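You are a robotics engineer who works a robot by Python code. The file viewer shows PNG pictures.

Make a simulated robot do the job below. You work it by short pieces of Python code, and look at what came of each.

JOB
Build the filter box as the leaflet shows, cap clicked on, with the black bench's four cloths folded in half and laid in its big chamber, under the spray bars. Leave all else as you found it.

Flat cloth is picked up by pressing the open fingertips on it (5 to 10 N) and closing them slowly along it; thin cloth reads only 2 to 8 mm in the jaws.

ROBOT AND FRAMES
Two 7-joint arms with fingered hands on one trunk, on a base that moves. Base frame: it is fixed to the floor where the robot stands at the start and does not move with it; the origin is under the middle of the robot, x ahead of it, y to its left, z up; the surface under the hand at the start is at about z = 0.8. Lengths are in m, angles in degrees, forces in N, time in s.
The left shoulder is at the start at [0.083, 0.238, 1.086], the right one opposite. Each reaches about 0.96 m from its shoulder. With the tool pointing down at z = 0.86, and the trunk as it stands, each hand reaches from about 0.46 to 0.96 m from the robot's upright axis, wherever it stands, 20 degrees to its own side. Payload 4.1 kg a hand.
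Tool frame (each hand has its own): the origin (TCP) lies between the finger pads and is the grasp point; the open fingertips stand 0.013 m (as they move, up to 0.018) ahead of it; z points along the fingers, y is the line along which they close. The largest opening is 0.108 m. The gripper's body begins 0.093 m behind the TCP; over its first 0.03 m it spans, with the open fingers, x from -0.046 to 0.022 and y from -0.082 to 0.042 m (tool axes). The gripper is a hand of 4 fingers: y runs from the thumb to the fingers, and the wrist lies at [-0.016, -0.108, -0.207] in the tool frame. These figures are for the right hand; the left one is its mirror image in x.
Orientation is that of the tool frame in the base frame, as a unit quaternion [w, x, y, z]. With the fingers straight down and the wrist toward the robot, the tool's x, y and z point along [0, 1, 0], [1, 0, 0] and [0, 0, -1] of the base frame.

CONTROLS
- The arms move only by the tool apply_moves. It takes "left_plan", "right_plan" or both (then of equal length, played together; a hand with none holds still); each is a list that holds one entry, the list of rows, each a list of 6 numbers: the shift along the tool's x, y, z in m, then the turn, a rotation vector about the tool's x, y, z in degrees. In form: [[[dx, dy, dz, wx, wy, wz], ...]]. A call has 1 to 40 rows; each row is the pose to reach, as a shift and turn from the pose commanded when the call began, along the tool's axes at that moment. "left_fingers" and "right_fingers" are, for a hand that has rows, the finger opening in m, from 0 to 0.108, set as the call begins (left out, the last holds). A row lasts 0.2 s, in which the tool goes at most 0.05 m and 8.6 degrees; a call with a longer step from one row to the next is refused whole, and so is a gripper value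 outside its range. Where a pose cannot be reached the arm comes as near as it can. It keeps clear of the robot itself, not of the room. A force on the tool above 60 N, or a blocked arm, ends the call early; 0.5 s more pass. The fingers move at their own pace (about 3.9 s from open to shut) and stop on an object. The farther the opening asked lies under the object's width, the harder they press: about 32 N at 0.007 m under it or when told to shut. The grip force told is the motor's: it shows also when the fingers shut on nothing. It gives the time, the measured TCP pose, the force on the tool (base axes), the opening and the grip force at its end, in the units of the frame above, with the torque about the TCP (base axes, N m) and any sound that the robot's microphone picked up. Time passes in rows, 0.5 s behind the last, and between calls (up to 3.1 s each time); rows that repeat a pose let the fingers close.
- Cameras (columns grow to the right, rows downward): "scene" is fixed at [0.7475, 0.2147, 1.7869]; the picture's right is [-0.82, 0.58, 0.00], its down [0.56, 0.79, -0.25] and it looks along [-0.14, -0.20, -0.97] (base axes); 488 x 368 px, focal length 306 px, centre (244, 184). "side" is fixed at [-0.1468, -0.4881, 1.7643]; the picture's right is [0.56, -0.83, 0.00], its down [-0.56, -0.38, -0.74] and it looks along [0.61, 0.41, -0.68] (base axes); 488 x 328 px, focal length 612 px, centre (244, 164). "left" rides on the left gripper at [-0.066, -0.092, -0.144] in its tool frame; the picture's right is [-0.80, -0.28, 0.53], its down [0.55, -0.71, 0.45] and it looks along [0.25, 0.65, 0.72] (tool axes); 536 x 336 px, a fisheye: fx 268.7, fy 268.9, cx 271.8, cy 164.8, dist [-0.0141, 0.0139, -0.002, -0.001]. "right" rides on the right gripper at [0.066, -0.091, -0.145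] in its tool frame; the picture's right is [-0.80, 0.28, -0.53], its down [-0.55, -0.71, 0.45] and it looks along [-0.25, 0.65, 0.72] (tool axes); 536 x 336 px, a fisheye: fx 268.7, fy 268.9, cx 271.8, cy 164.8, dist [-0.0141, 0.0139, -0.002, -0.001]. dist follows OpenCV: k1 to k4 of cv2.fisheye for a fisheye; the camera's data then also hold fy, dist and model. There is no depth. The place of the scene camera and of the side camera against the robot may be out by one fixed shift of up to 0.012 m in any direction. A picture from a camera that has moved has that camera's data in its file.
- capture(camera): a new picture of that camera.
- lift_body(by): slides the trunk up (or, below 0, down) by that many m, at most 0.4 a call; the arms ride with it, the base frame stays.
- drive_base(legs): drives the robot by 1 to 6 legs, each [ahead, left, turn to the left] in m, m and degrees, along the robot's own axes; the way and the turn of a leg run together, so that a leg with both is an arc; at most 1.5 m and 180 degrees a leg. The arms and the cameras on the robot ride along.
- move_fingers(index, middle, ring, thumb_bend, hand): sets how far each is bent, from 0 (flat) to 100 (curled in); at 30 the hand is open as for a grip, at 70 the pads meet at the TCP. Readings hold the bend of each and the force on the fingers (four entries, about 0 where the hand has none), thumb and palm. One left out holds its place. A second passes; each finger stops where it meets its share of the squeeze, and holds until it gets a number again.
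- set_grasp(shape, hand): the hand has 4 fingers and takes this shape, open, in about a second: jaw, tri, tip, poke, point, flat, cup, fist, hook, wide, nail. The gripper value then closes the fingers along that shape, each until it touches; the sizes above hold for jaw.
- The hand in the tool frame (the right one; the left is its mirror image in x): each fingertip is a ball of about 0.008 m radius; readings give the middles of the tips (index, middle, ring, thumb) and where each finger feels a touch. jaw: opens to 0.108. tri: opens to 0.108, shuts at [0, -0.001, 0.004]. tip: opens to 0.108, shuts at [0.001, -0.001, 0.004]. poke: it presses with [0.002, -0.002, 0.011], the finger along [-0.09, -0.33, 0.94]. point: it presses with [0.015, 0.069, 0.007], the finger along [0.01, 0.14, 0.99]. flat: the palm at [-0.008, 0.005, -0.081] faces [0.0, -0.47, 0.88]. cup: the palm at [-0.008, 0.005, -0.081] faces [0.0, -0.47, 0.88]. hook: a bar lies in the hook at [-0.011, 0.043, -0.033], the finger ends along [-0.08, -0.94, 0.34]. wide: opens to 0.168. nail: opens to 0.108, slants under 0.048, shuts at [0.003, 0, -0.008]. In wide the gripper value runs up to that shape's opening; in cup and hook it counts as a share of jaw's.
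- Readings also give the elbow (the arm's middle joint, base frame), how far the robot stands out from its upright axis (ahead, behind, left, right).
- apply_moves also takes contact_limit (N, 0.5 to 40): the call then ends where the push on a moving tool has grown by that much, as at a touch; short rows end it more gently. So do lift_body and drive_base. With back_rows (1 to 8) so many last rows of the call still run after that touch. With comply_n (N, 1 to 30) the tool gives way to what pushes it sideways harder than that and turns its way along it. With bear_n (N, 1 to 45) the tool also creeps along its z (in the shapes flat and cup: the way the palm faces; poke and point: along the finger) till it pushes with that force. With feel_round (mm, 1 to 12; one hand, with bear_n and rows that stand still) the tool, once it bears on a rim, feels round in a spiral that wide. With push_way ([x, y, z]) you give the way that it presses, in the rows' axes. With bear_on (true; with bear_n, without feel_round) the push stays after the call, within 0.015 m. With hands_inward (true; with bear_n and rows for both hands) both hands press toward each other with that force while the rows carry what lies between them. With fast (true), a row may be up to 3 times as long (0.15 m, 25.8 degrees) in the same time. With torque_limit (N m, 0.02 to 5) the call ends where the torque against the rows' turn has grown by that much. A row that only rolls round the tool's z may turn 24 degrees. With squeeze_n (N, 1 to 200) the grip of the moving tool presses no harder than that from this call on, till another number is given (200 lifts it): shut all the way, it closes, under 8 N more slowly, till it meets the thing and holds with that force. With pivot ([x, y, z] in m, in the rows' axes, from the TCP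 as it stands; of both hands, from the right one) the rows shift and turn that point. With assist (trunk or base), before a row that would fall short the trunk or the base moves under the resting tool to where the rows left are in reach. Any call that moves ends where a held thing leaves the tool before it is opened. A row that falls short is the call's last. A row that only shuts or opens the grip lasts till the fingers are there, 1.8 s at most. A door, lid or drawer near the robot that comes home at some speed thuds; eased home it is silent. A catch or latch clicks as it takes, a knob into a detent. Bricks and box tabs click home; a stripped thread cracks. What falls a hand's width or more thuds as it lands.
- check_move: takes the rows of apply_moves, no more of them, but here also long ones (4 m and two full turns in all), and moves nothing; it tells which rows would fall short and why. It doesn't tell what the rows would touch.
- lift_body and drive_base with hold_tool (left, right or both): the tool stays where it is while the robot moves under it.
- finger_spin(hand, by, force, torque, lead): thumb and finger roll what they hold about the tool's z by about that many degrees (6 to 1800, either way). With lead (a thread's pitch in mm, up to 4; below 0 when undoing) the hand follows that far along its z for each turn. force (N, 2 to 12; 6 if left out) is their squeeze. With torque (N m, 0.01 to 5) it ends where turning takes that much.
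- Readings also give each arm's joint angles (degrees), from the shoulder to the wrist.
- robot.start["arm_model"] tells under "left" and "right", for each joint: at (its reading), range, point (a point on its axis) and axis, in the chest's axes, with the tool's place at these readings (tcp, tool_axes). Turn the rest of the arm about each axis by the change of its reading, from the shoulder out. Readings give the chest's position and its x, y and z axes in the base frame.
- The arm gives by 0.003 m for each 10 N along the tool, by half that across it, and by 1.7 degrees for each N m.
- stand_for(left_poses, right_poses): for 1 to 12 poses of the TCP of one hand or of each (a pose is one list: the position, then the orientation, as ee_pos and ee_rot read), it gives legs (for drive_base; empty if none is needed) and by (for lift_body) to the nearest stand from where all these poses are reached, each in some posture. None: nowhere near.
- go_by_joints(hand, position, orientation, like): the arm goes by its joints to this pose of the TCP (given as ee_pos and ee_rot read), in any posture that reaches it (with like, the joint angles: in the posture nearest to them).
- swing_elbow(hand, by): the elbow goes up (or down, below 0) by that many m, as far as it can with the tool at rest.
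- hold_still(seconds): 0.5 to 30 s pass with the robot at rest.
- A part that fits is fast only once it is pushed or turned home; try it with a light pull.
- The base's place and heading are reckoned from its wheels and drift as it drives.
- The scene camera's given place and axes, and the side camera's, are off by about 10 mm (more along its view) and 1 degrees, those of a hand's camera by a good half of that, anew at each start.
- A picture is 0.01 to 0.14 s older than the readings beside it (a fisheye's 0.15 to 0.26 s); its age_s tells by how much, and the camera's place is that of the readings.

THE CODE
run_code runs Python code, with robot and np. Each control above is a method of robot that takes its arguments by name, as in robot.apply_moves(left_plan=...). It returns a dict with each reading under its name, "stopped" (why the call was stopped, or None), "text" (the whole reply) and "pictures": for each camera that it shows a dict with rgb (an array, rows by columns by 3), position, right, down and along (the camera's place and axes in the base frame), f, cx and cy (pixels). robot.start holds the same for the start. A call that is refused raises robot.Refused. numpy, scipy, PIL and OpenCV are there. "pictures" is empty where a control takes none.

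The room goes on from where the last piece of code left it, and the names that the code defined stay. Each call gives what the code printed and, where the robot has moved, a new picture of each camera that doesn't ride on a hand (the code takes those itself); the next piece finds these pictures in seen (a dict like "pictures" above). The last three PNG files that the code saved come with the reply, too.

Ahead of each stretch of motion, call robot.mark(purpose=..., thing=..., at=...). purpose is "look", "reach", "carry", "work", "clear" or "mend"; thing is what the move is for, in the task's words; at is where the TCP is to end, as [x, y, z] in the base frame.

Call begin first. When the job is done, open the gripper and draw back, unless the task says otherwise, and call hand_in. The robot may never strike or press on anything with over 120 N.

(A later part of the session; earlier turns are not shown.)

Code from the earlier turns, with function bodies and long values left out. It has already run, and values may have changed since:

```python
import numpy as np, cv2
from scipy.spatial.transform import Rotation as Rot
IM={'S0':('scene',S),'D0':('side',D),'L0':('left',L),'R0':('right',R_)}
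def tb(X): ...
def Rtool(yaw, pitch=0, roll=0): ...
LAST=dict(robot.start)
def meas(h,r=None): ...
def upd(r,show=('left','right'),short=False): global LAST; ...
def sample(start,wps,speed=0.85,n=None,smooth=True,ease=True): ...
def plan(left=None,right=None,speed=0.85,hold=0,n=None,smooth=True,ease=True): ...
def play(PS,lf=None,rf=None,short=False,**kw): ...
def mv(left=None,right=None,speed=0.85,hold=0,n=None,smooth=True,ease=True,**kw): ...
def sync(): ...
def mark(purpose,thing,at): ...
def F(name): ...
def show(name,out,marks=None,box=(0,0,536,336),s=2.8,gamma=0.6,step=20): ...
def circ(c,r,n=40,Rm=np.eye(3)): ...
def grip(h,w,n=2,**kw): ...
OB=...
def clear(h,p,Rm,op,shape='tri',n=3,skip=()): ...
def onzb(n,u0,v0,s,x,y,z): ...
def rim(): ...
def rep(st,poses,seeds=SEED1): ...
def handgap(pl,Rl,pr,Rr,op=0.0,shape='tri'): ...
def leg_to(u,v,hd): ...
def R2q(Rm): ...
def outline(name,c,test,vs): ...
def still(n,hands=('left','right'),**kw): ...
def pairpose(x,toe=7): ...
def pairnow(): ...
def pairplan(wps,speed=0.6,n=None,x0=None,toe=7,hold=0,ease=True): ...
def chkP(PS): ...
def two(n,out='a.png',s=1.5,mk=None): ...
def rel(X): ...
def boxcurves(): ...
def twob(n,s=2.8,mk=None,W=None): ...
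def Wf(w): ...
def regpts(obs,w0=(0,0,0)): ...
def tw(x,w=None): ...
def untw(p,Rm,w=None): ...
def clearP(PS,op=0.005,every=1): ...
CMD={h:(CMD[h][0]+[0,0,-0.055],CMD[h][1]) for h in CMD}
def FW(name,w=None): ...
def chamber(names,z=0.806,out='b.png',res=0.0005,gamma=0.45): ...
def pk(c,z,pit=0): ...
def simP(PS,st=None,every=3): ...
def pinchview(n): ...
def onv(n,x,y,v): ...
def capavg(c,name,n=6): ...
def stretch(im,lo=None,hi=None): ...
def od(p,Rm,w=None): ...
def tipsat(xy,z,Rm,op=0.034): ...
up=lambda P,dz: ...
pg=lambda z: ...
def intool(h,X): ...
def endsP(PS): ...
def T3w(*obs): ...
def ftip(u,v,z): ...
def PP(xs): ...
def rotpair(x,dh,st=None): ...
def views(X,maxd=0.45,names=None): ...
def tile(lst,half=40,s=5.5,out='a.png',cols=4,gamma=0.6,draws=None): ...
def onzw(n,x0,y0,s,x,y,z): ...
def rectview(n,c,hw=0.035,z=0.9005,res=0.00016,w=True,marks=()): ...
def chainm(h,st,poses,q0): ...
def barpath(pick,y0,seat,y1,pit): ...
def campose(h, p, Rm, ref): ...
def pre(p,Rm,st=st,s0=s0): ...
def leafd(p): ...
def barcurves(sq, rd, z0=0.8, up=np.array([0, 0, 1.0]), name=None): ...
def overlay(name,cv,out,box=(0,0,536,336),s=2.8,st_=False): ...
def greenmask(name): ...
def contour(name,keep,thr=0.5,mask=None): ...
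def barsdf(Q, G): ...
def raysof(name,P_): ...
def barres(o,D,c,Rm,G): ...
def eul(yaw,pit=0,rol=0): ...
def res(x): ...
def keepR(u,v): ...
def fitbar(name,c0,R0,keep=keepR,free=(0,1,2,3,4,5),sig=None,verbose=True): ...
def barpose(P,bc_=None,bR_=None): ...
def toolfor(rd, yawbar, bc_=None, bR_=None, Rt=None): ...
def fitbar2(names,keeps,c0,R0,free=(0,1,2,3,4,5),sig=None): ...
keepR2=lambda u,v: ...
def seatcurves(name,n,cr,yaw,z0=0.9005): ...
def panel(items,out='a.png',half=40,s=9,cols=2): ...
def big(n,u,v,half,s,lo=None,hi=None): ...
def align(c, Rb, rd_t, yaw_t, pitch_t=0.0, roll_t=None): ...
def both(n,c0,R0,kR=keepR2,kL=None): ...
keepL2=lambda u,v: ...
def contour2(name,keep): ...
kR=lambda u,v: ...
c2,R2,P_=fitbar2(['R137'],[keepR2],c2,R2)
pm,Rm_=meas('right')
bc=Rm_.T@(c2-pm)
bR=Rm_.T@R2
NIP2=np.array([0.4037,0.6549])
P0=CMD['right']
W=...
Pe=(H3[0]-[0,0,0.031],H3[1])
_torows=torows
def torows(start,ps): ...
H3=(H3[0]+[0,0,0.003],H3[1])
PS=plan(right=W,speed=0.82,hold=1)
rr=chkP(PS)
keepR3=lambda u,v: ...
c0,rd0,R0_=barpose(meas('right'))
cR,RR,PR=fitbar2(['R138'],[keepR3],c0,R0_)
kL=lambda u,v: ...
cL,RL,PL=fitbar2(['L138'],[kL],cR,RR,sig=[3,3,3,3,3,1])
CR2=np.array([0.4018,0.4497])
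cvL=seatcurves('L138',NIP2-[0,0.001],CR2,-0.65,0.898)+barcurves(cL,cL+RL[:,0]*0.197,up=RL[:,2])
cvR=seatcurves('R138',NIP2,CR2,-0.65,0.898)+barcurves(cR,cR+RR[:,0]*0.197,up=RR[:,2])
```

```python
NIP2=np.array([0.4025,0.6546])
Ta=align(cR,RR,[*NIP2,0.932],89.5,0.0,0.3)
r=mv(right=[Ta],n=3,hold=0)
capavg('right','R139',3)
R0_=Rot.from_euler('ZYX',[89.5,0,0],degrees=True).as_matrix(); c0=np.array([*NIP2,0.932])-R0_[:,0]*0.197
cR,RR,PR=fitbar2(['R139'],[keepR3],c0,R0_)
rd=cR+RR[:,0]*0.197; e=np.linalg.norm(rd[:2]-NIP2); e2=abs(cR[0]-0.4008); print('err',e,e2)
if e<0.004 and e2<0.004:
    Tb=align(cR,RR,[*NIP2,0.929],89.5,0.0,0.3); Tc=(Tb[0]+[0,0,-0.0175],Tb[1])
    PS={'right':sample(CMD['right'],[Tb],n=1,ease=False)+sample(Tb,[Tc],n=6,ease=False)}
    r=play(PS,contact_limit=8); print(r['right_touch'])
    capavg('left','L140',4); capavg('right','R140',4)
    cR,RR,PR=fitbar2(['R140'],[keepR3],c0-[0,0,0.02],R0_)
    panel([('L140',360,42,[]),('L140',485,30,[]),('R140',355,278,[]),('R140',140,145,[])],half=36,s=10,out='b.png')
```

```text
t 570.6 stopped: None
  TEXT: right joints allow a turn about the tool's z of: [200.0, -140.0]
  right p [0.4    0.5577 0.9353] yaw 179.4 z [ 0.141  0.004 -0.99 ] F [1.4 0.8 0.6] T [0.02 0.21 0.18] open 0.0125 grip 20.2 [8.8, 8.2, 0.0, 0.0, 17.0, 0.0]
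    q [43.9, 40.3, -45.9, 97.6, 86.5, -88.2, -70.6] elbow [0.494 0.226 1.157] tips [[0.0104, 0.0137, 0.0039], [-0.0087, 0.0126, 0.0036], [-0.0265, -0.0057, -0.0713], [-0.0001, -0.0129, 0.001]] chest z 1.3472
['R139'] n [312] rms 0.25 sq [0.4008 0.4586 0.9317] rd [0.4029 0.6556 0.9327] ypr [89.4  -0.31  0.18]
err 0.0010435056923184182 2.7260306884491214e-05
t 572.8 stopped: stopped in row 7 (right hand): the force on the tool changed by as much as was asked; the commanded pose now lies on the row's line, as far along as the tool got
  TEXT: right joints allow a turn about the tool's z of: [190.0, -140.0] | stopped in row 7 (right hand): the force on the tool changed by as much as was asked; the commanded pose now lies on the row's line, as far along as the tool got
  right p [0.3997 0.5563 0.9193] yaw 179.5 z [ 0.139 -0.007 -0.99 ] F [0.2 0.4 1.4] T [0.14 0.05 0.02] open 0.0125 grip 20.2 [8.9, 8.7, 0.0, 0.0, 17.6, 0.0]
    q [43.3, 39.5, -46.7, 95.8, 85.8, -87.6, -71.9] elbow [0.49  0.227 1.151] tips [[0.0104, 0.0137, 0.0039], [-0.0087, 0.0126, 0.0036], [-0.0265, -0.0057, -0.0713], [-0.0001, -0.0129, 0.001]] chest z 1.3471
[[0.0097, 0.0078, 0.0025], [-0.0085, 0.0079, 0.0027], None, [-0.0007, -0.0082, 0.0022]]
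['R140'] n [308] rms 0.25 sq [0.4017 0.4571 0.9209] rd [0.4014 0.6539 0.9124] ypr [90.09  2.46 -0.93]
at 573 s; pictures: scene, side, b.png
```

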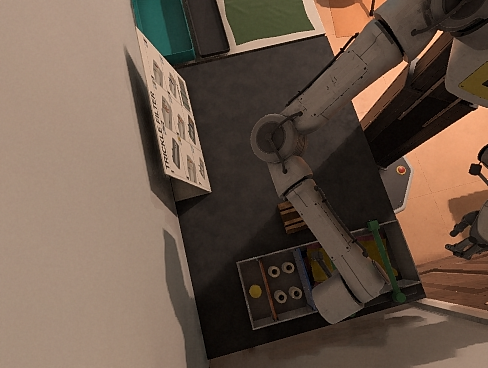

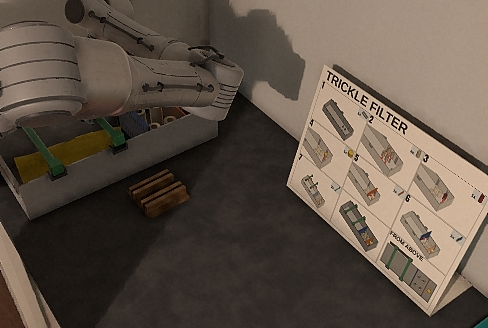

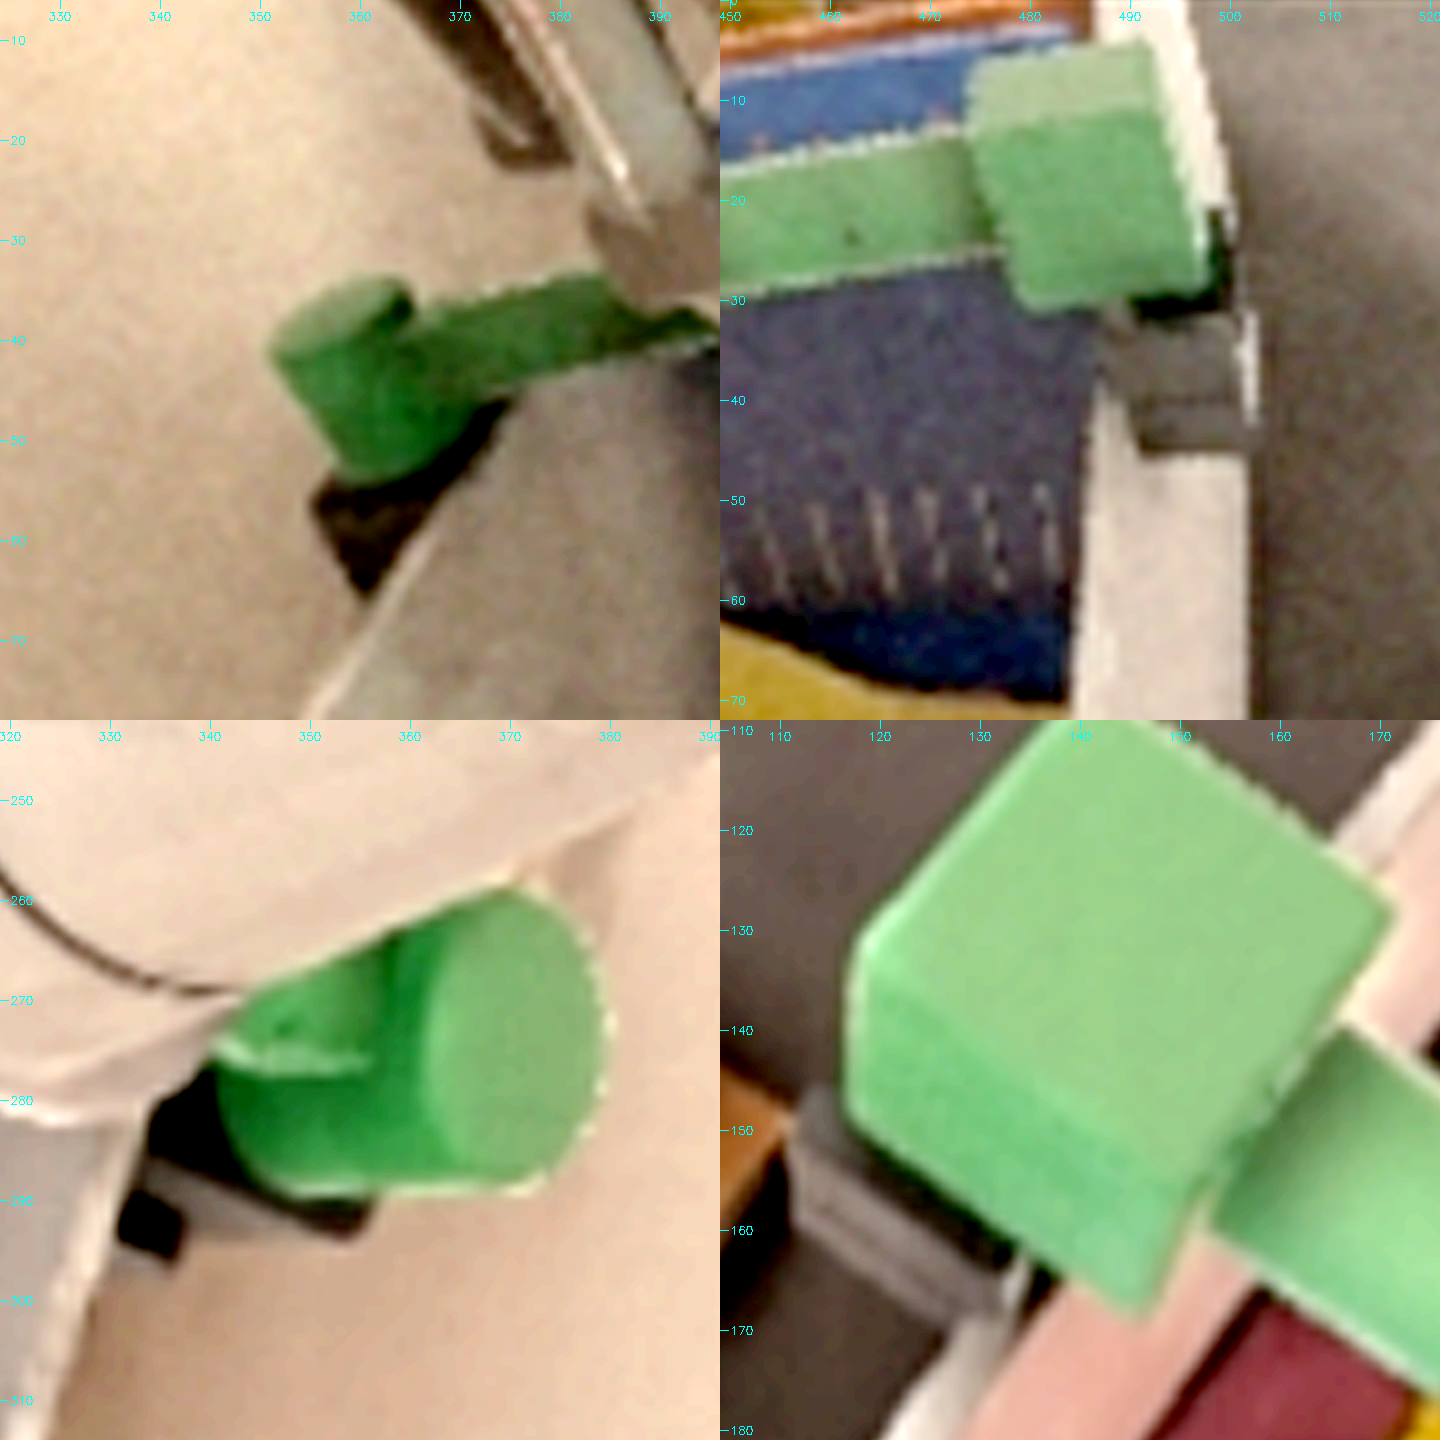

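```python
sync()
Tc=(CMD['right'][0]+[0,0,-0.0045],CMD['right'][1])
r=play({'right':sample(CMD['right'],[Tc],n=3,ease=False)},contact_limit=6); print(r['right_touch'])
capavg('left','L141',4); capavg('right','R141',4)
cR,RR,PR=fitbar2(['R141'],[keepR3],cR,RR)
panel([('L141',360,42,[]),('L141',485,30,[]),('R141',355,278,[]),('R141',140,145,[])],half=36,s=10,out='b.png')
```

```text
t 574.0 stopped: stopped in row 3 (right hand): the force on the tool changed by as much as was asked; the commanded pose now lies on the row's line, as far along as the tool got
  TEXT: right joints allow a turn about the tool's z of: [190.0, -140.0] | stopped in row 3 (right hand): the force on the tool changed by as much as was asked; the commanded pose now lies on the row's line, as far along as the tool got
  right p [0.399  0.5564 0.9193] yaw 179.5 z [ 0.139 -0.007 -0.99 ] F [0.2 0.2 1.5] T [0.07 0.02 0.06] open 0.0125 grip 19.9 [8.8, 8.6, 0.1, 0.0, 18.1, 0.1]
    q [43.3, 39.4, -46.8, 95.8, 85.8, -87.6, -71.8] elbow [0.49  0.227 1.151] tips [[0.0104, 0.0137, 0.0039], [-0.0087, 0.0126, 0.0036], [-0.0265, -0.0057, -0.0713], [-0.0001, -0.0129, 0.001]] chest z 1.3471
[[0.0102, 0.0079, 0.0032], [-0.0099, 0.008, 0.0029], None, [0.0008, -0.0087, 0.002]]
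['R141'] n [308] rms 0.27 sq [0.4006 0.4573 0.9207] rd [0.4013 0.6541 0.9123] ypr [89.81  2.44 -0.63]
at 574 s; pictures: scene, side, b.png
```

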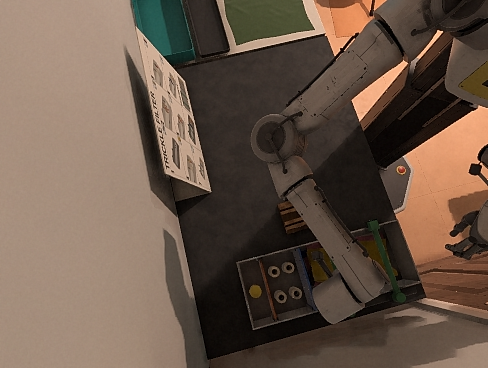

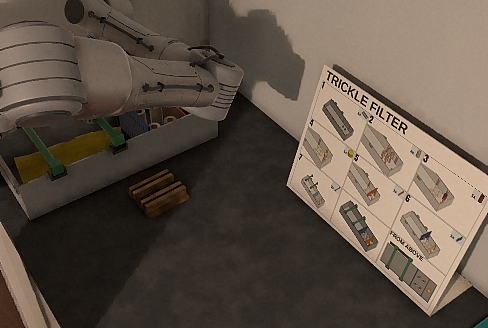

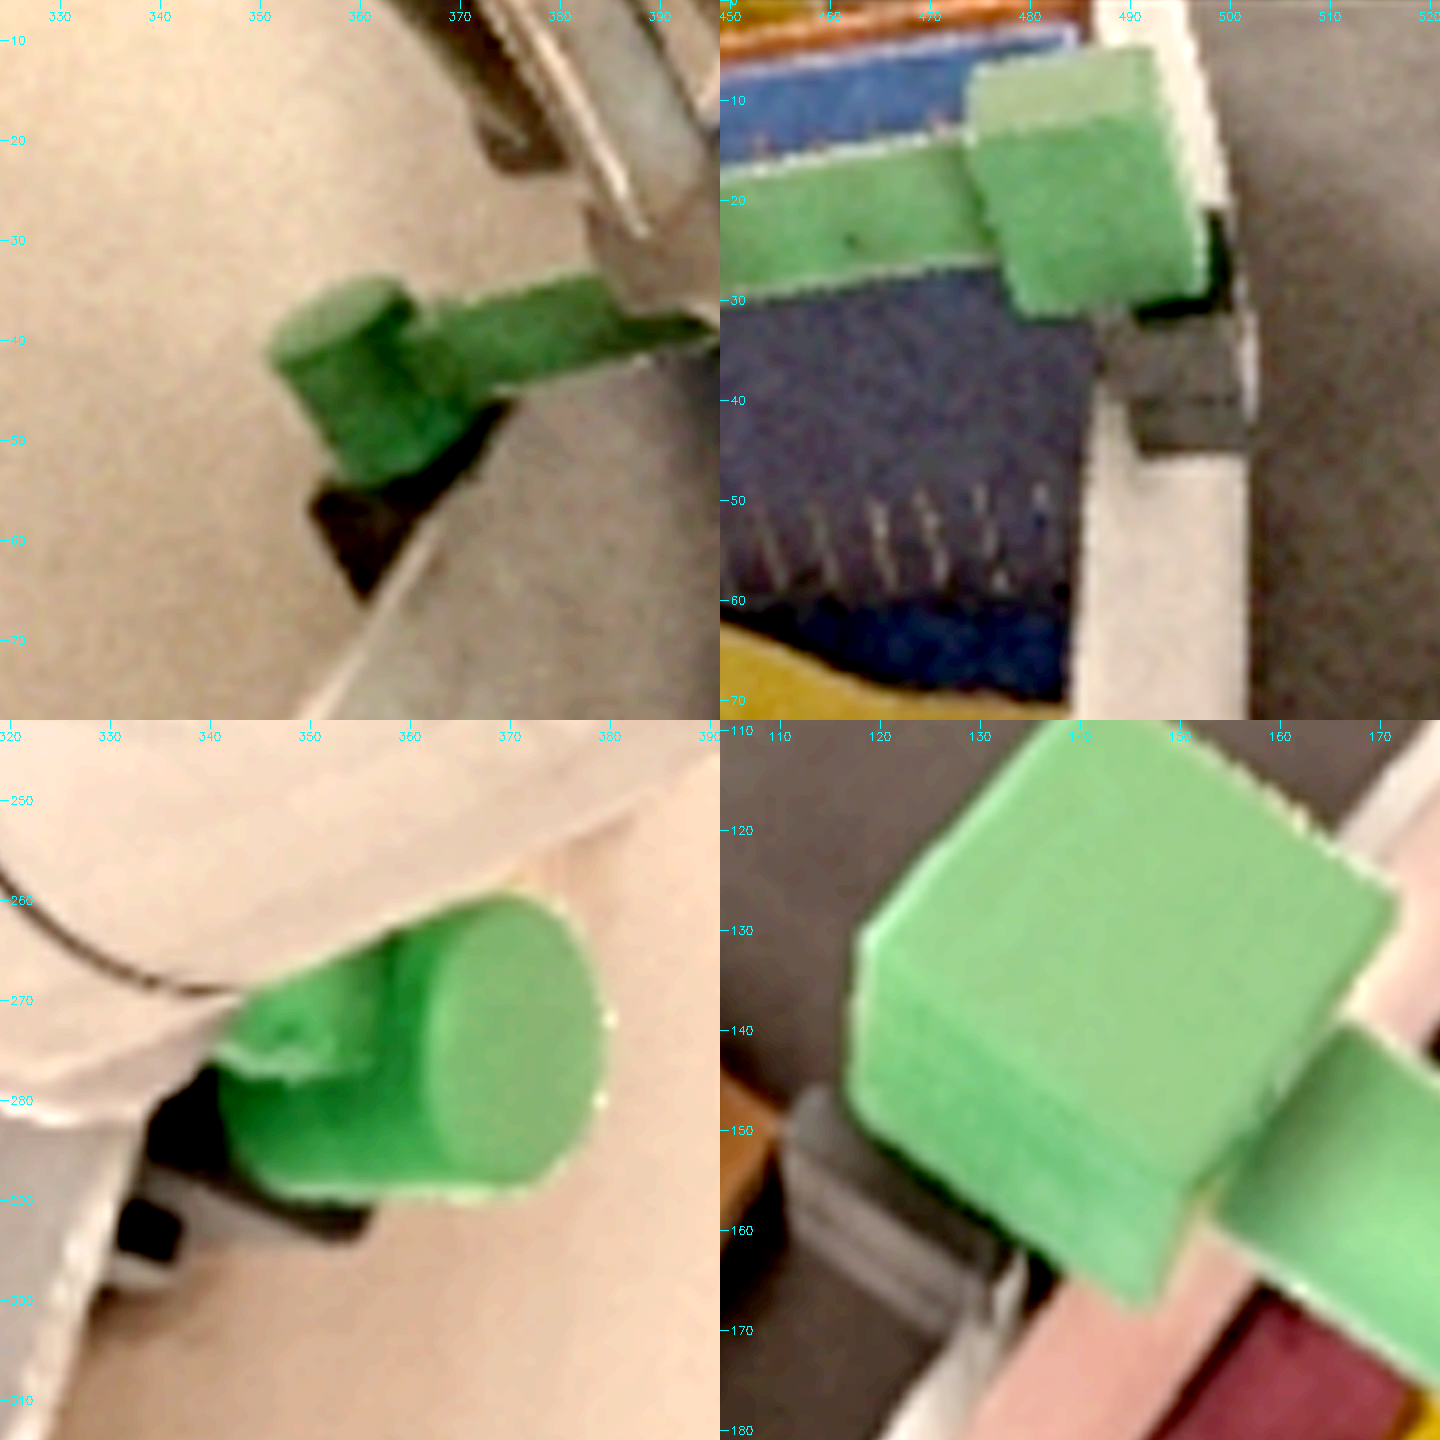

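```python
print('cube near edge',onzb('L141',449,0,10,1150-720,303,0.9085),'near cheek inner',onzb('L141',449,0,10,1150-720,318,0.9085),'outer',onzb('L141',449,0,10,1150-720,337,0.9085))
sync()
rd=cR+RR[:,0]*0.197; y_,p_,r_=Rot.from_matrix(RR).as_euler('ZYX',degrees=True)
Ta=align(cR,RR,rd,y_-0.95,p_+0.2); Tc=align(cR,RR,rd-[0,0,0.0003],y_-0.95,-0.2)
print(CMD['right'][0],Ta[0],Tc[0])
mark('carry','spray bar 2',Tc[0])
r=play({'right':sample(CMD['right'],[Ta],n=2,ease=False)+sample(Ta,[Tc],n=4,ease=False)},contact_limit=6); print(r['right_touch'])
capavg('left','L142',4); capavg('right','R142',4)
cR,RR,PR=fitbar2(['R142'],[keepR3],cR,RR)
panel([('L142',360,42,[]),('L142',485,30,[]),('R142',355,278,[]),('R142',140,145,[])],half=36,s=10,out='b.png')
```

```text
cube near edge [0.3907 0.4506 0.9085] near cheek inner [0.3868 0.4506 0.9085] outer [0.3819 0.4507 0.9085]
[0.3990012  0.55635278 0.9193    ] [0.39738058 0.5564288  0.91964135] [0.3973758  0.55618773 0.91449481]
t 575.8 stopped: None
  TEXT: right joints allow a turn about the tool's z of: [180.0, -180.0]
  right p [0.3978 0.556  0.9146] yaw 178.5 z [ 0.139  0.034 -0.99 ] F [0.6 0.3 3.1] T [0.11 0.06 0.15] open 0.0125 grip 20.1 [8.5, 8.4, 0.1, 0.0, 17.9, 0.1]
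    q [41.6, 40.0, -46.2, 97.5, 84.4, -85.3, -72.1] elbow [0.49  0.217 1.146] tips [[0.0104, 0.0137, 0.0039], [-0.0087, 0.0126, 0.0036], [-0.0265, -0.0057, -0.0713], [-0.0001, -0.0129, 0.001]] chest z 1.3473
[[0.0102, 0.0073, 0.0032], [-0.0089, 0.0085, 0.0024], None, [0.0001, -0.0069, 0.0017]]
['R142'] n [309] rms 0.29 sq [0.398  0.4568 0.9116] rd [0.4014 0.6538 0.9115] ypr [8.901e+01 3.000e-02 1.120e+00]
at 576 s; pictures: scene, side, b.png
```

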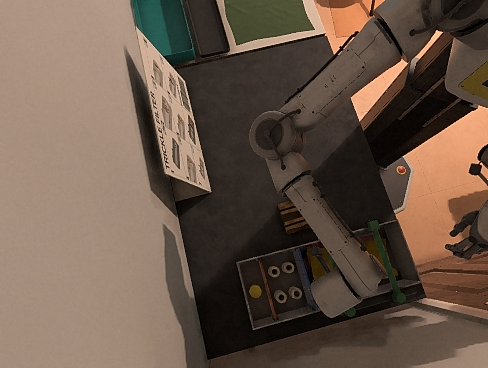

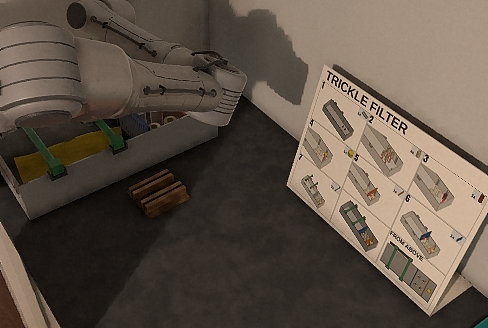

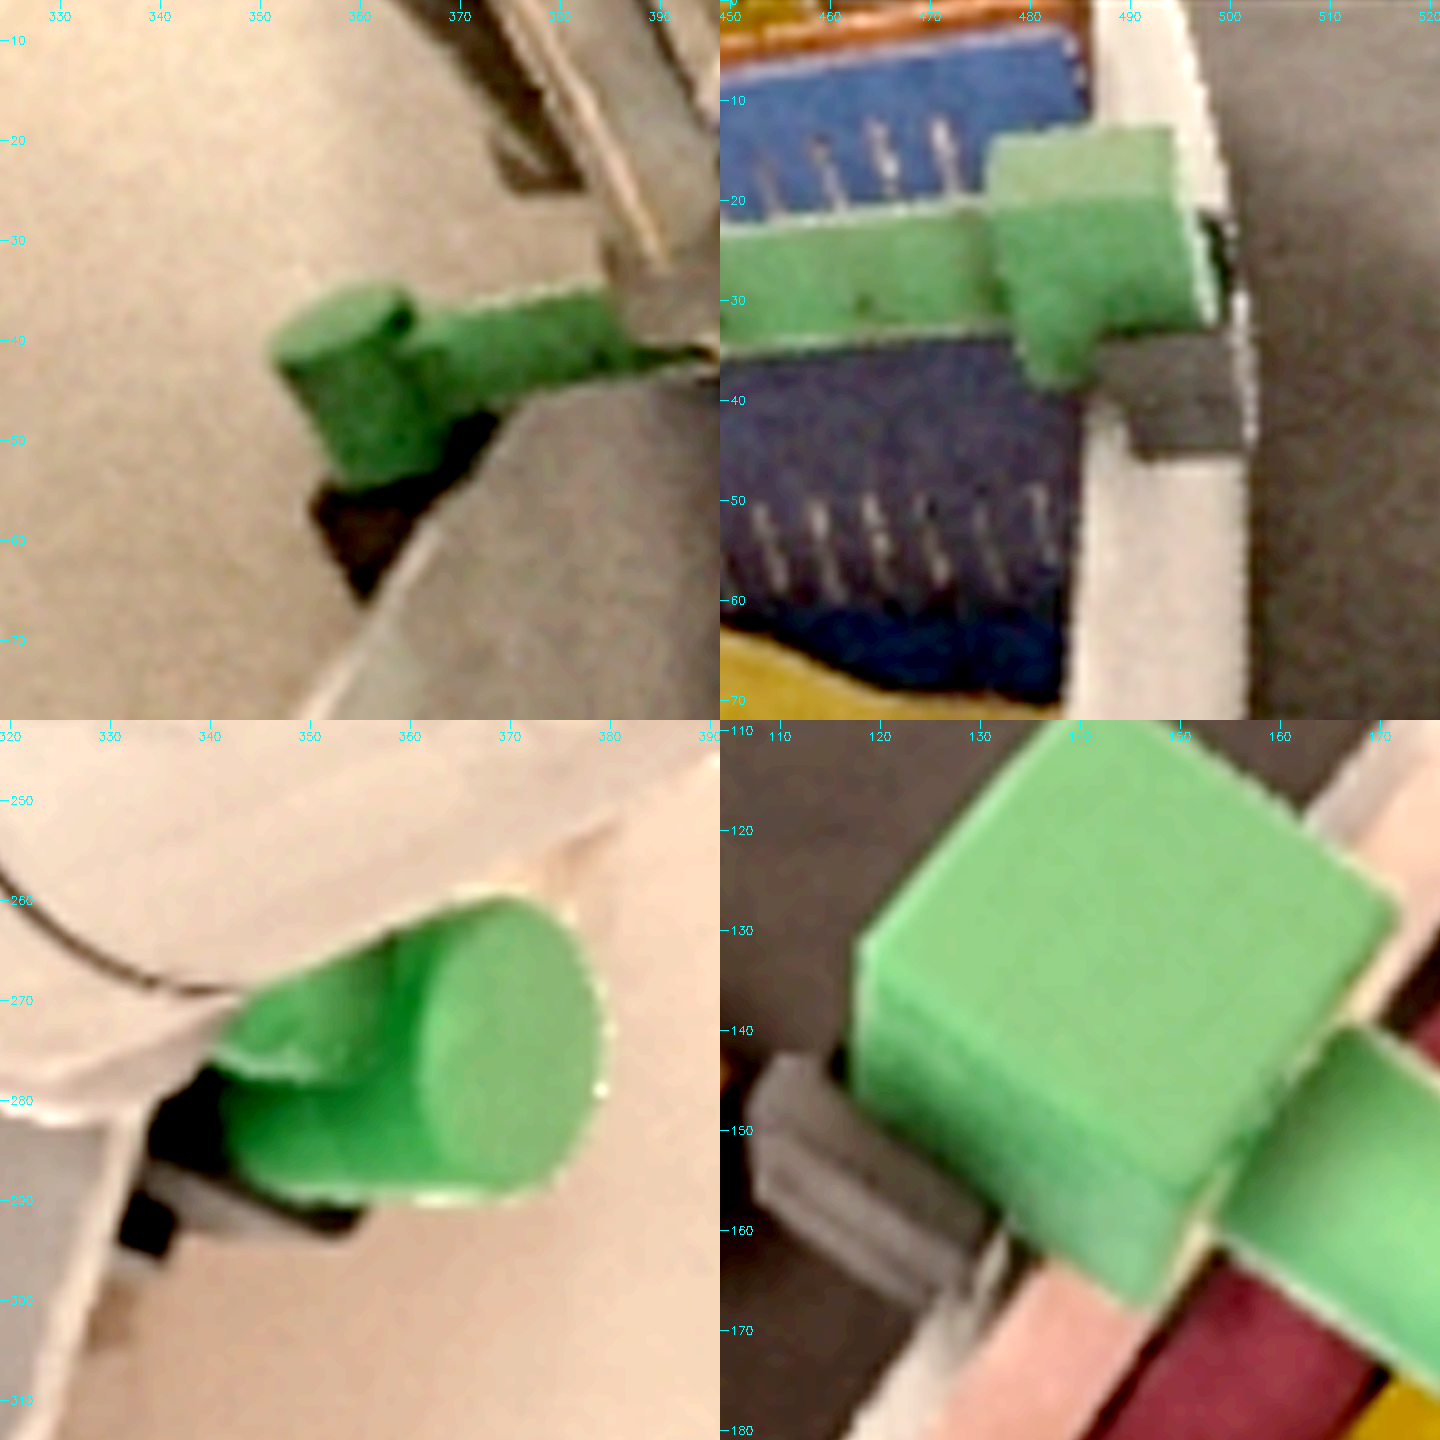

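```python
TIP=np.array([0.002,-0.002,0.011]); RP=Rtool(138,15)
print('finger dir',(RP@[-0.09,-0.33,0.94]).round(2))
TOP={'far':np.array([0.4014,0.6540,0.9235]),'near':np.array([0.2615,0.6557,0.9235])}
PK={k:(v-RP@TIP,RP) for k,v in TOP.items()}
for k in PK:
    print(k,PK[k][0].round(4),clear('right',*untw(*PK[k]),0.0,'tri',3),clear('right',*untw(*up(PK[k],0.025)),0.034,'tri',2),handgap(*CMD['left'],*PK[k],0.03)[0])
P0=CMD['right']; zt=P0[1][:,2]
W=[(P0[0]-zt*0.035,P0[1]),(np.array([0.397,0.60,0.966]),Rtool(158,3)),up(PK['far'],0.026)]
PS={'right':sample(P0,W[:1],n=2,ease=False)+sample(W[0],W[1:],speed=0.9)}
for P in PS['right']: print(P[0].round(3),clear('right',*untw(*P),0.034,'tri',2))
chkP(PS)
PS2={'right':PS['right']+sample(W[-1],[PK['far'],up(PK['far'],0.02),up(PK['near'],0.02),PK['near']],speed=0.9)}; chkP(PS2); simP(PS2,every=5)
```

```text
finger dir [ 0.12  0.02 -0.99]
far [0.4034 0.6549 0.9346] [(0.0037, 'manif', 'thumb'), (0.0178, 'leftwall', 'middle'), (0.0255, 'boxL', 'thumb')] [(0.0133, 'leftwall', 'middle'), (0.0243, 'manif', 'thumb')] 0.254
near [0.2635 0.6566 0.9346] [(0.0037, 'manif', 'thumb'), (0.0184, 'leftwall', 'middle'), (0.0252, 'boxL', 'thumb')] [(0.0139, 'leftwall', 'middle'), (0.0243, 'manif', 'thumb')] 0.133
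[0.395 0.556 0.932] [(0.0553, 'blueIn', 'thumb'), (0.0602, 'manif', 'middle')]
[0.392 0.555 0.949] [(0.0649, 'manif', 'middle'), (0.0653, 'blueIn', 'thumb')]
[0.393 0.562 0.954] [(0.0594, 'manif', 'middle'), (0.0652, 'boxL', 'middle')]
[0.394 0.575 0.96 ] [(0.051, 'manif', 'middle'), (0.0604, 'boxL', 'middle')]
[0.396 0.589 0.965] [(0.0445, 'manif', 'middle'), (0.0574, 'boxL', 'middle')]
[0.397 0.604 0.966] [(0.0401, 'manif', 'middle'), (0.0556, 'boxL', 'middle')]
[0.399 0.619 0.966] [(0.0399, 'manif', 'thumb'), (0.0491, 'leftwall', 'palm')]
[0.401 0.636 0.964] [(0.0318, 'manif', 'thumb'), (0.034, 'leftwall', 'middle')]
[0.403 0.649 0.962] [(0.0199, 'leftwall', 'middle'), (0.0273, 'manif', 'thumb')]
[0.403 0.655 0.961] [(0.0133, 'leftwall', 'middle'), (0.0253, 'manif', 'thumb')]
10 rows: every row is in reach
right 
16 rows: every row is in reach
right 
right 0 [0.395 0.556 0.932] err 0.000 0.0 marg 31 [ 44.  42. -48.  99.  87. -84. -71.] elb [0.5  0.22 1.16]
right 5 [0.397 0.604 0.966] err 0.000 0.0 marg 43 [ 47.  43. -47.  92.  97. -72. -58.] elb [0.51 0.23 1.19]
right 10 [0.403 0.655 0.936] err 0.000 0.0 marg 58 [ 42.  39. -43.  85.  96. -57. -54.] elb [0.49 0.22 1.15]
right 15 [0.264 0.657 0.935] err 0.000 0.0 marg 42 [ 40.  35. -53. 102.  76. -48. -30.] elb [0.46 0.23 1.12]
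at 576 s; pictures: scene, side
```

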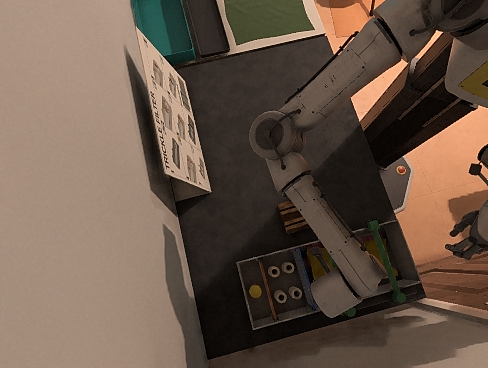

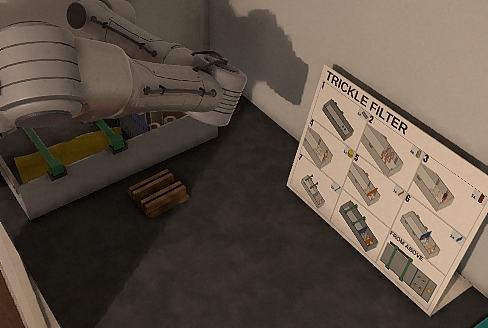

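```python
RP=Rtool(128,18); PK={k:(v-RP@TIP,RP) for k,v in TOP.items()}
print('finger dir',(RP@[-0.09,-0.33,0.94]).round(2),clear('right',*untw(*PK['far']),0.0,'tri',3))
P0=CMD['right']; zt=P0[1][:,2]
mark('clear','spray bar 2',P0[0]-zt*0.045)
r=grip('right',0.034,n=1,squeeze_n=200); print(r['right_touch'])
if r['right_opening']>0.028:
    r=mv(right=[(P0[0]-zt*0.048,P0[1])],n=3,short=True)
    mark('reach','round end of spray bar 2',PK['far'][0])
    upd(robot.set_grasp(shape='poke',hand='right'),('right',))
    W=[(np.array([0.399,0.625,0.966]),Rtool(142,11)),up(PK['far'],0.016),up(PK['far'],0.006)]
    PS=plan(right=W,speed=0.85); chkP(PS)
    r=play(PS); print(r['right_touch'])
    capavg('left','L143',4); capavg('right','R143',4)
    mk={'top':TOP['far'],'tip':meas('right')[0]+meas('right')[1]@TIP}
    show('L143','a.png',mk,box=(270,0,536,170),s=5.5); show('R143','b.png',mk)
```

```text
finger dir [ 0.09  0.04 -1.  ] [(0.0033, 'manif', 'thumb'), (0.0176, 'leftwall', 'middle'), (0.0242, 'boxL', 'thumb')]
t 577.2 stopped: None
  TEXT: right joints allow a turn about the tool's z of: [180.0, -180.0]
  right p [0.3978 0.5567 0.9137] yaw 178.4 z [ 0.141  0.04  -0.989] F [0.6 0.2 0.9] T [0.07 0.08 0.13] open 0.0338 grip 0.1 [0.0, 0.1, 0.0, 0.0, 0.0, 0.1]
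    q [41.4, 40.0, -46.2, 97.7, 84.1, -84.9, -72.3] elbow [0.489 0.216 1.145] tips [[0.0103, 0.0245, 0.0052], [-0.0092, 0.0231, 0.004], [-0.0263, -0.0069, -0.0612], [-0.002, -0.0265, 0.0027]] chest z 1.3472
Traceback (most recent call last):
  File "code242", line 5, in <module>
    r=grip('right',0.034,n=1,squeeze_n=200); print(r['right_touch'])
                                                   ~^^^^^^^^^^^^^^^
KeyError: 'right_touch'
at 577 s; pictures: scene, side
```

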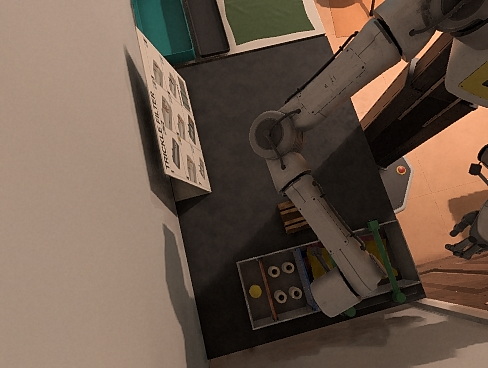

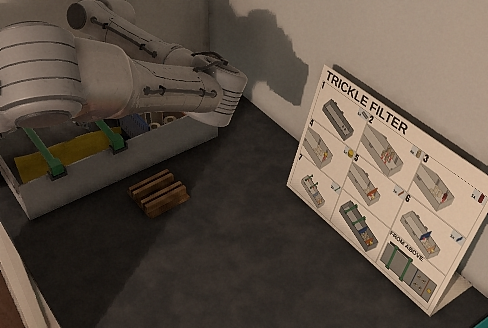

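```python
P0=CMD['right']; zt=P0[1][:,2]
r=mv(right=[(P0[0]-zt*0.048,P0[1])],n=3,short=True)
mark('reach','round end of spray bar 2',PK['far'][0])
upd(robot.set_grasp(shape='poke',hand='right'),('right',))
W=[(np.array([0.399,0.625,0.966]),Rtool(142,11)),up(PK['far'],0.016),up(PK['far'],0.006)]
PS=plan(right=W,speed=0.85); rr=chkP(PS)
if 'every row' in rr['text']:
    r=play(PS); print(r.get('right_touch'))
capavg('left','L143',4); capavg('right','R143',4)
mk={'top':TOP['far'],'tip':meas('right')[0]+meas('right')[1]@TIP}
show('L143','a.png',mk,box=(270,0,536,170),s=5.5); show('R143','b.png',mk);
```

```text
t 578.3 stopped: None
  TEXT: right joints allow a turn about the tool's z of: [190.0, -180.0]
  right p [0.3916 0.5544 0.9612] yaw 178.4 z [ 0.141  0.04  -0.989] F [ 0.4 -0.1 -0.8] T [0.11 0.11 0.  ] open 0.0338 grip 0.1 [0.0, 0.0, 0.1, 0.1, 0.0, 0.0]
t 579.9 stopped: None
  right p [0.3913 0.5543 0.9613] yaw 178.4 z [ 0.141  0.04  -0.989] F [ 0.4 -0.5 -1.2] T [ 0.19  0.12 -0.01] open 0.0 grip 0.0 [0.0, 0.0, 0.0, 0.0, 0.0, 0.1]
    q [43.4, 42.2, -44.1, 103.2, 87.0, -87.7, -67.2] elbow [0.501 0.215 1.163] tips [[0.0024, 0.0065, 0.0051], [-0.0094, -0.0041, -0.0446], [-0.0271, -0.0077, -0.0525], [0.007, -0.0004, -0.0427]] chest z 1.3472
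10 rows: every row is in reach
right 
t 582.3 stopped: None
  TEXT: right joints allow a turn about the tool's z of: [150.0, -150.0]
  right p [0.4041 0.6537 0.9402] yaw 128.2 z [-0.195  0.24  -0.951] F [-0.2 -0.9  0.6] T [ 0.27 -0.04  0.18] open 0.0 grip 0.1 [0.0, 0.0, 0.0, 0.1, 0.0, 0.1]
    q [32.3, 34.5, -30.6, 93.0, 81.2, -58.2, -42.7] elbow [0.456 0.194 1.094] tips [[0.0032, 0.0003, 0.0032], [-0.0109, -0.0039, -0.0504], [-0.0268, -0.0065, -0.0592], [0.0057, -0.0047, -0.0442]] chest z 1.3472
None
at 582 s; pictures: scene, side, a.png, b.png
```

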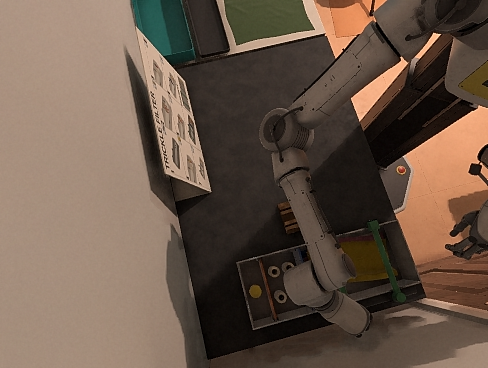

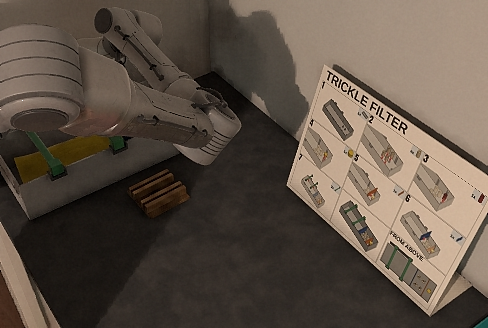

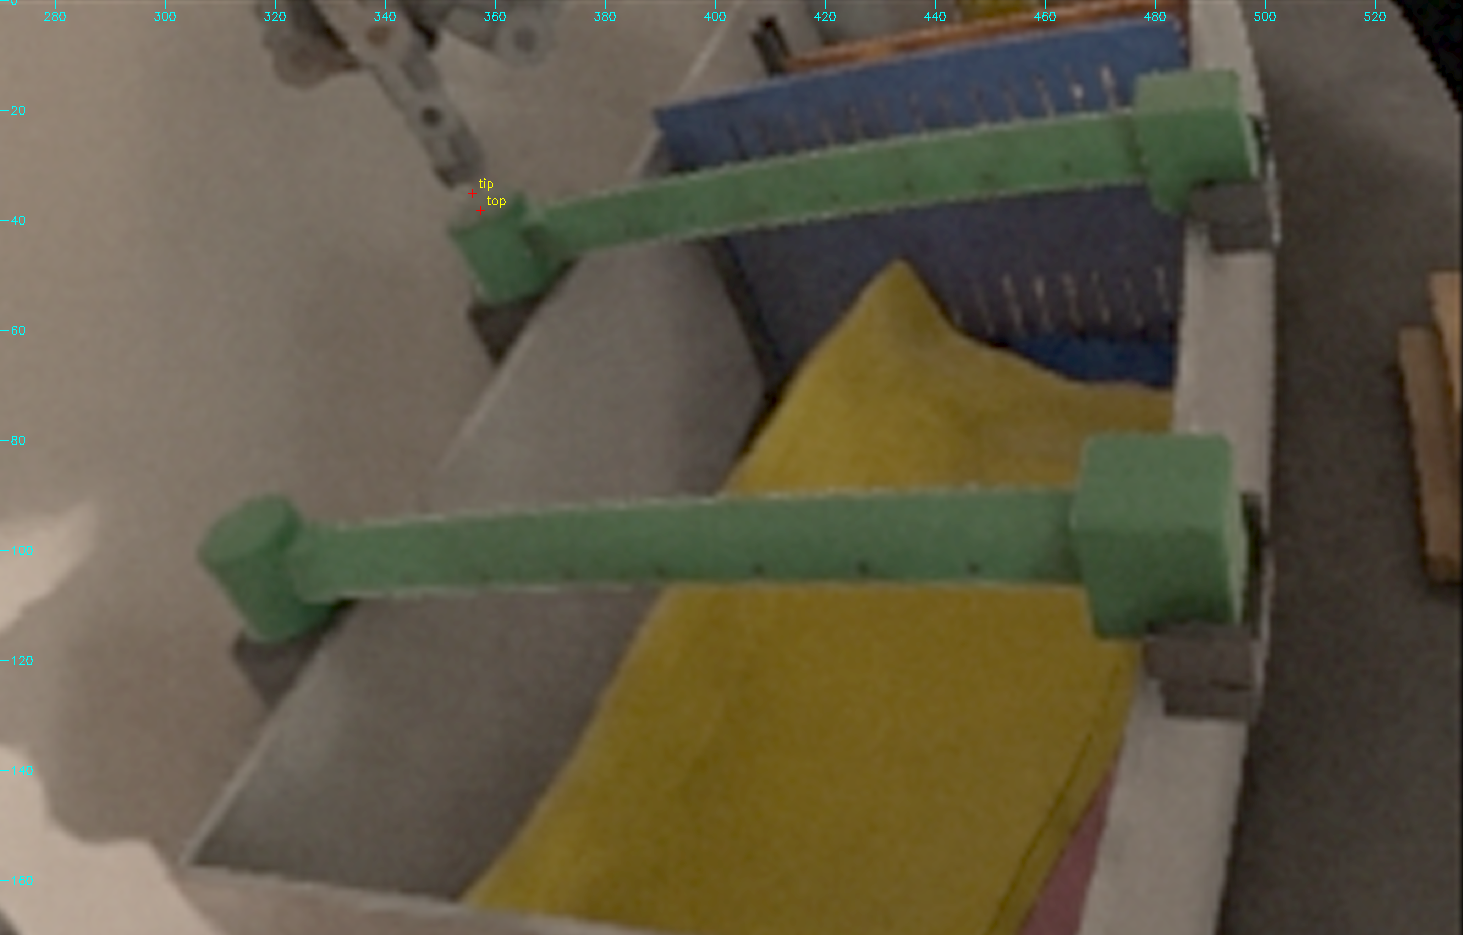

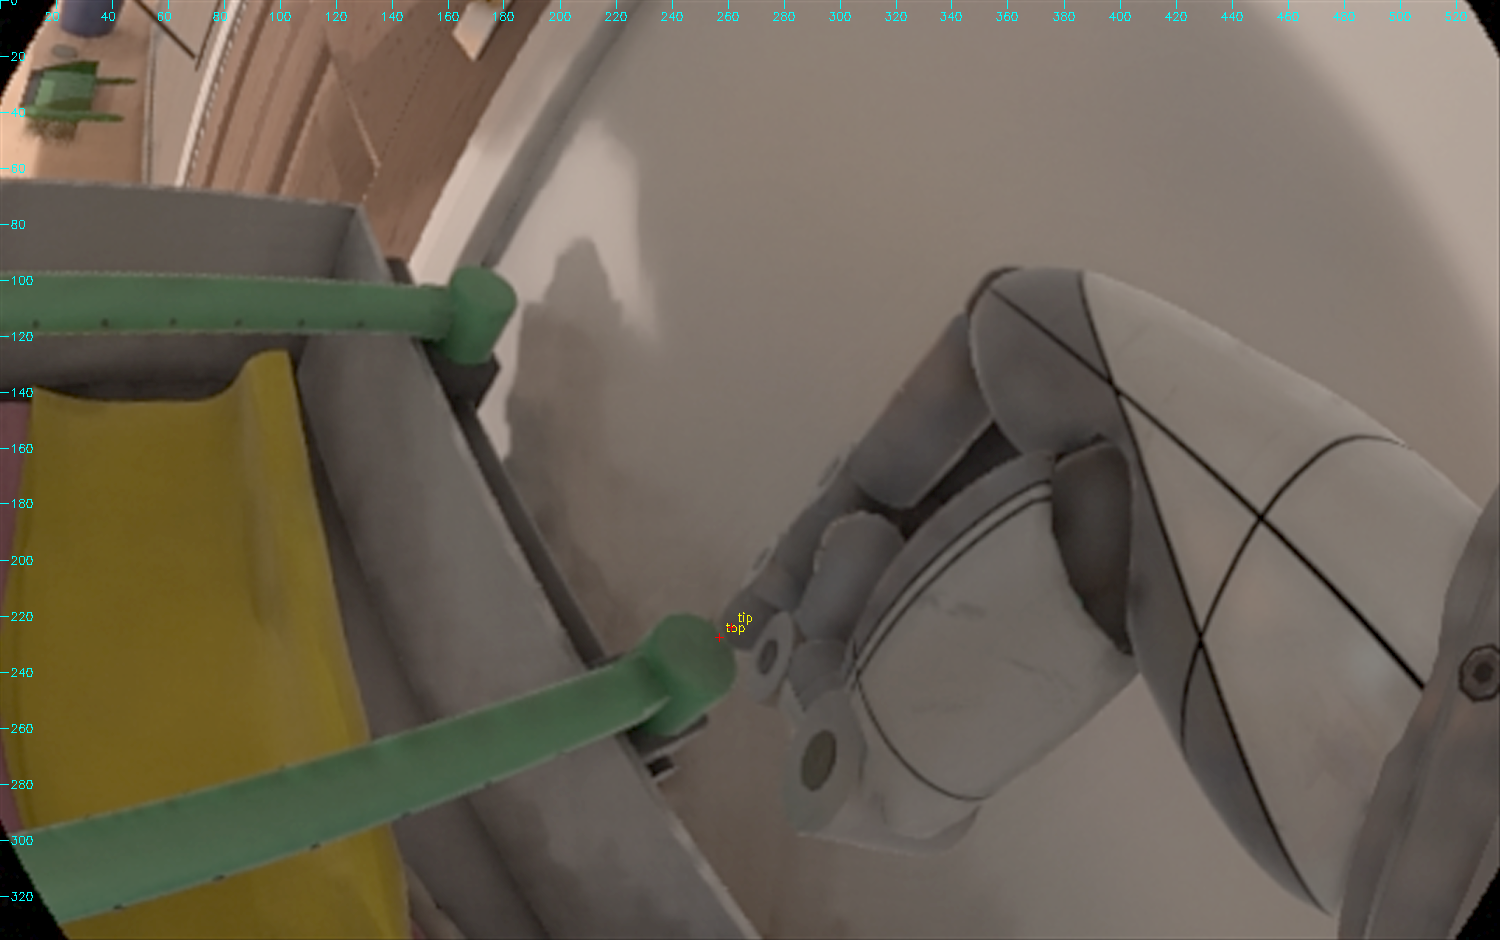

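```python
capavg('right','R144',4); capavg('left','L144',4)
R0_=Rot.from_euler('ZYX',[89.2,0,0],degrees=True).as_matrix()
cb2=np.array([0.4014,0.6540,0.9115])-R0_[:,0]*0.197; cb1=np.array([0.2615,0.6557,0.9115])-R0_[:,0]*0.197
k2=lambda u,v:(u>10)&(u<270)&(v>205)&(v<332)
k1=lambda u,v:(u>10)&(u<195)&(v>85)&(v<140)
a=fitbar2(['R144'],[k2],cb2,R0_,free=(0,1,3)); b=fitbar2(['R144'],[k1],cb1,R0_,free=(0,1,3))
a_=fitbar2(['R144'],[k2],cb2,R0_,free=(0,1,2,3)); b_=fitbar2(['R144'],[k1],cb1,R0_,free=(0,1,2,3))
cv=barcurves(cb2,cb2+R0_[:,0]*0.197)+barcurves(cb1,cb1+R0_[:,0]*0.197)
pm,Rm_=meas('right'); tipc=pm+Rm_@np.array(LAST['right_fingertips'][0]); print('tip centre',tipc.round(4))
cv2_=cv+[circ(tipc,0.008)]
panel([('R144',255,232,cv2_),('R144',168,115,cv2_),('L144',356,38,cv2_),('L144',318,104,cv2_)],half=36,s=10)
print(tb(F('R144')['position']),tb(F('R143')['position']),IM['R144'][1].get('age_s'))
```

```text
['R144'] n [428] rms 0.79 sq [0.3988 0.4464 0.9115] rd [0.4028 0.6433 0.9115] ypr [88.84  0.    0.  ]
['R144'] n [297] rms 0.44 sq [0.267  0.4509 0.9115] rd [0.2682 0.6479 0.9115] ypr [89.65  0.    0.  ]
['R144'] n [428] rms 0.83 sq [0.3971 0.4555 0.9032] rd [0.401  0.6525 0.9032] ypr [88.88  0.    0.  ]
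['R144'] n [297] rms 0.43 sq [0.2526 0.4635 0.8995] rd [0.2544 0.6605 0.8995] ypr [89.48  0.    0.  ]
tip centre [0.4008 0.6527 0.9373]
[0.43368255 0.51183792 1.04894477] [0.43368255 0.51183792 1.04894477] 0.226
at 582 s; pictures: a.png
```

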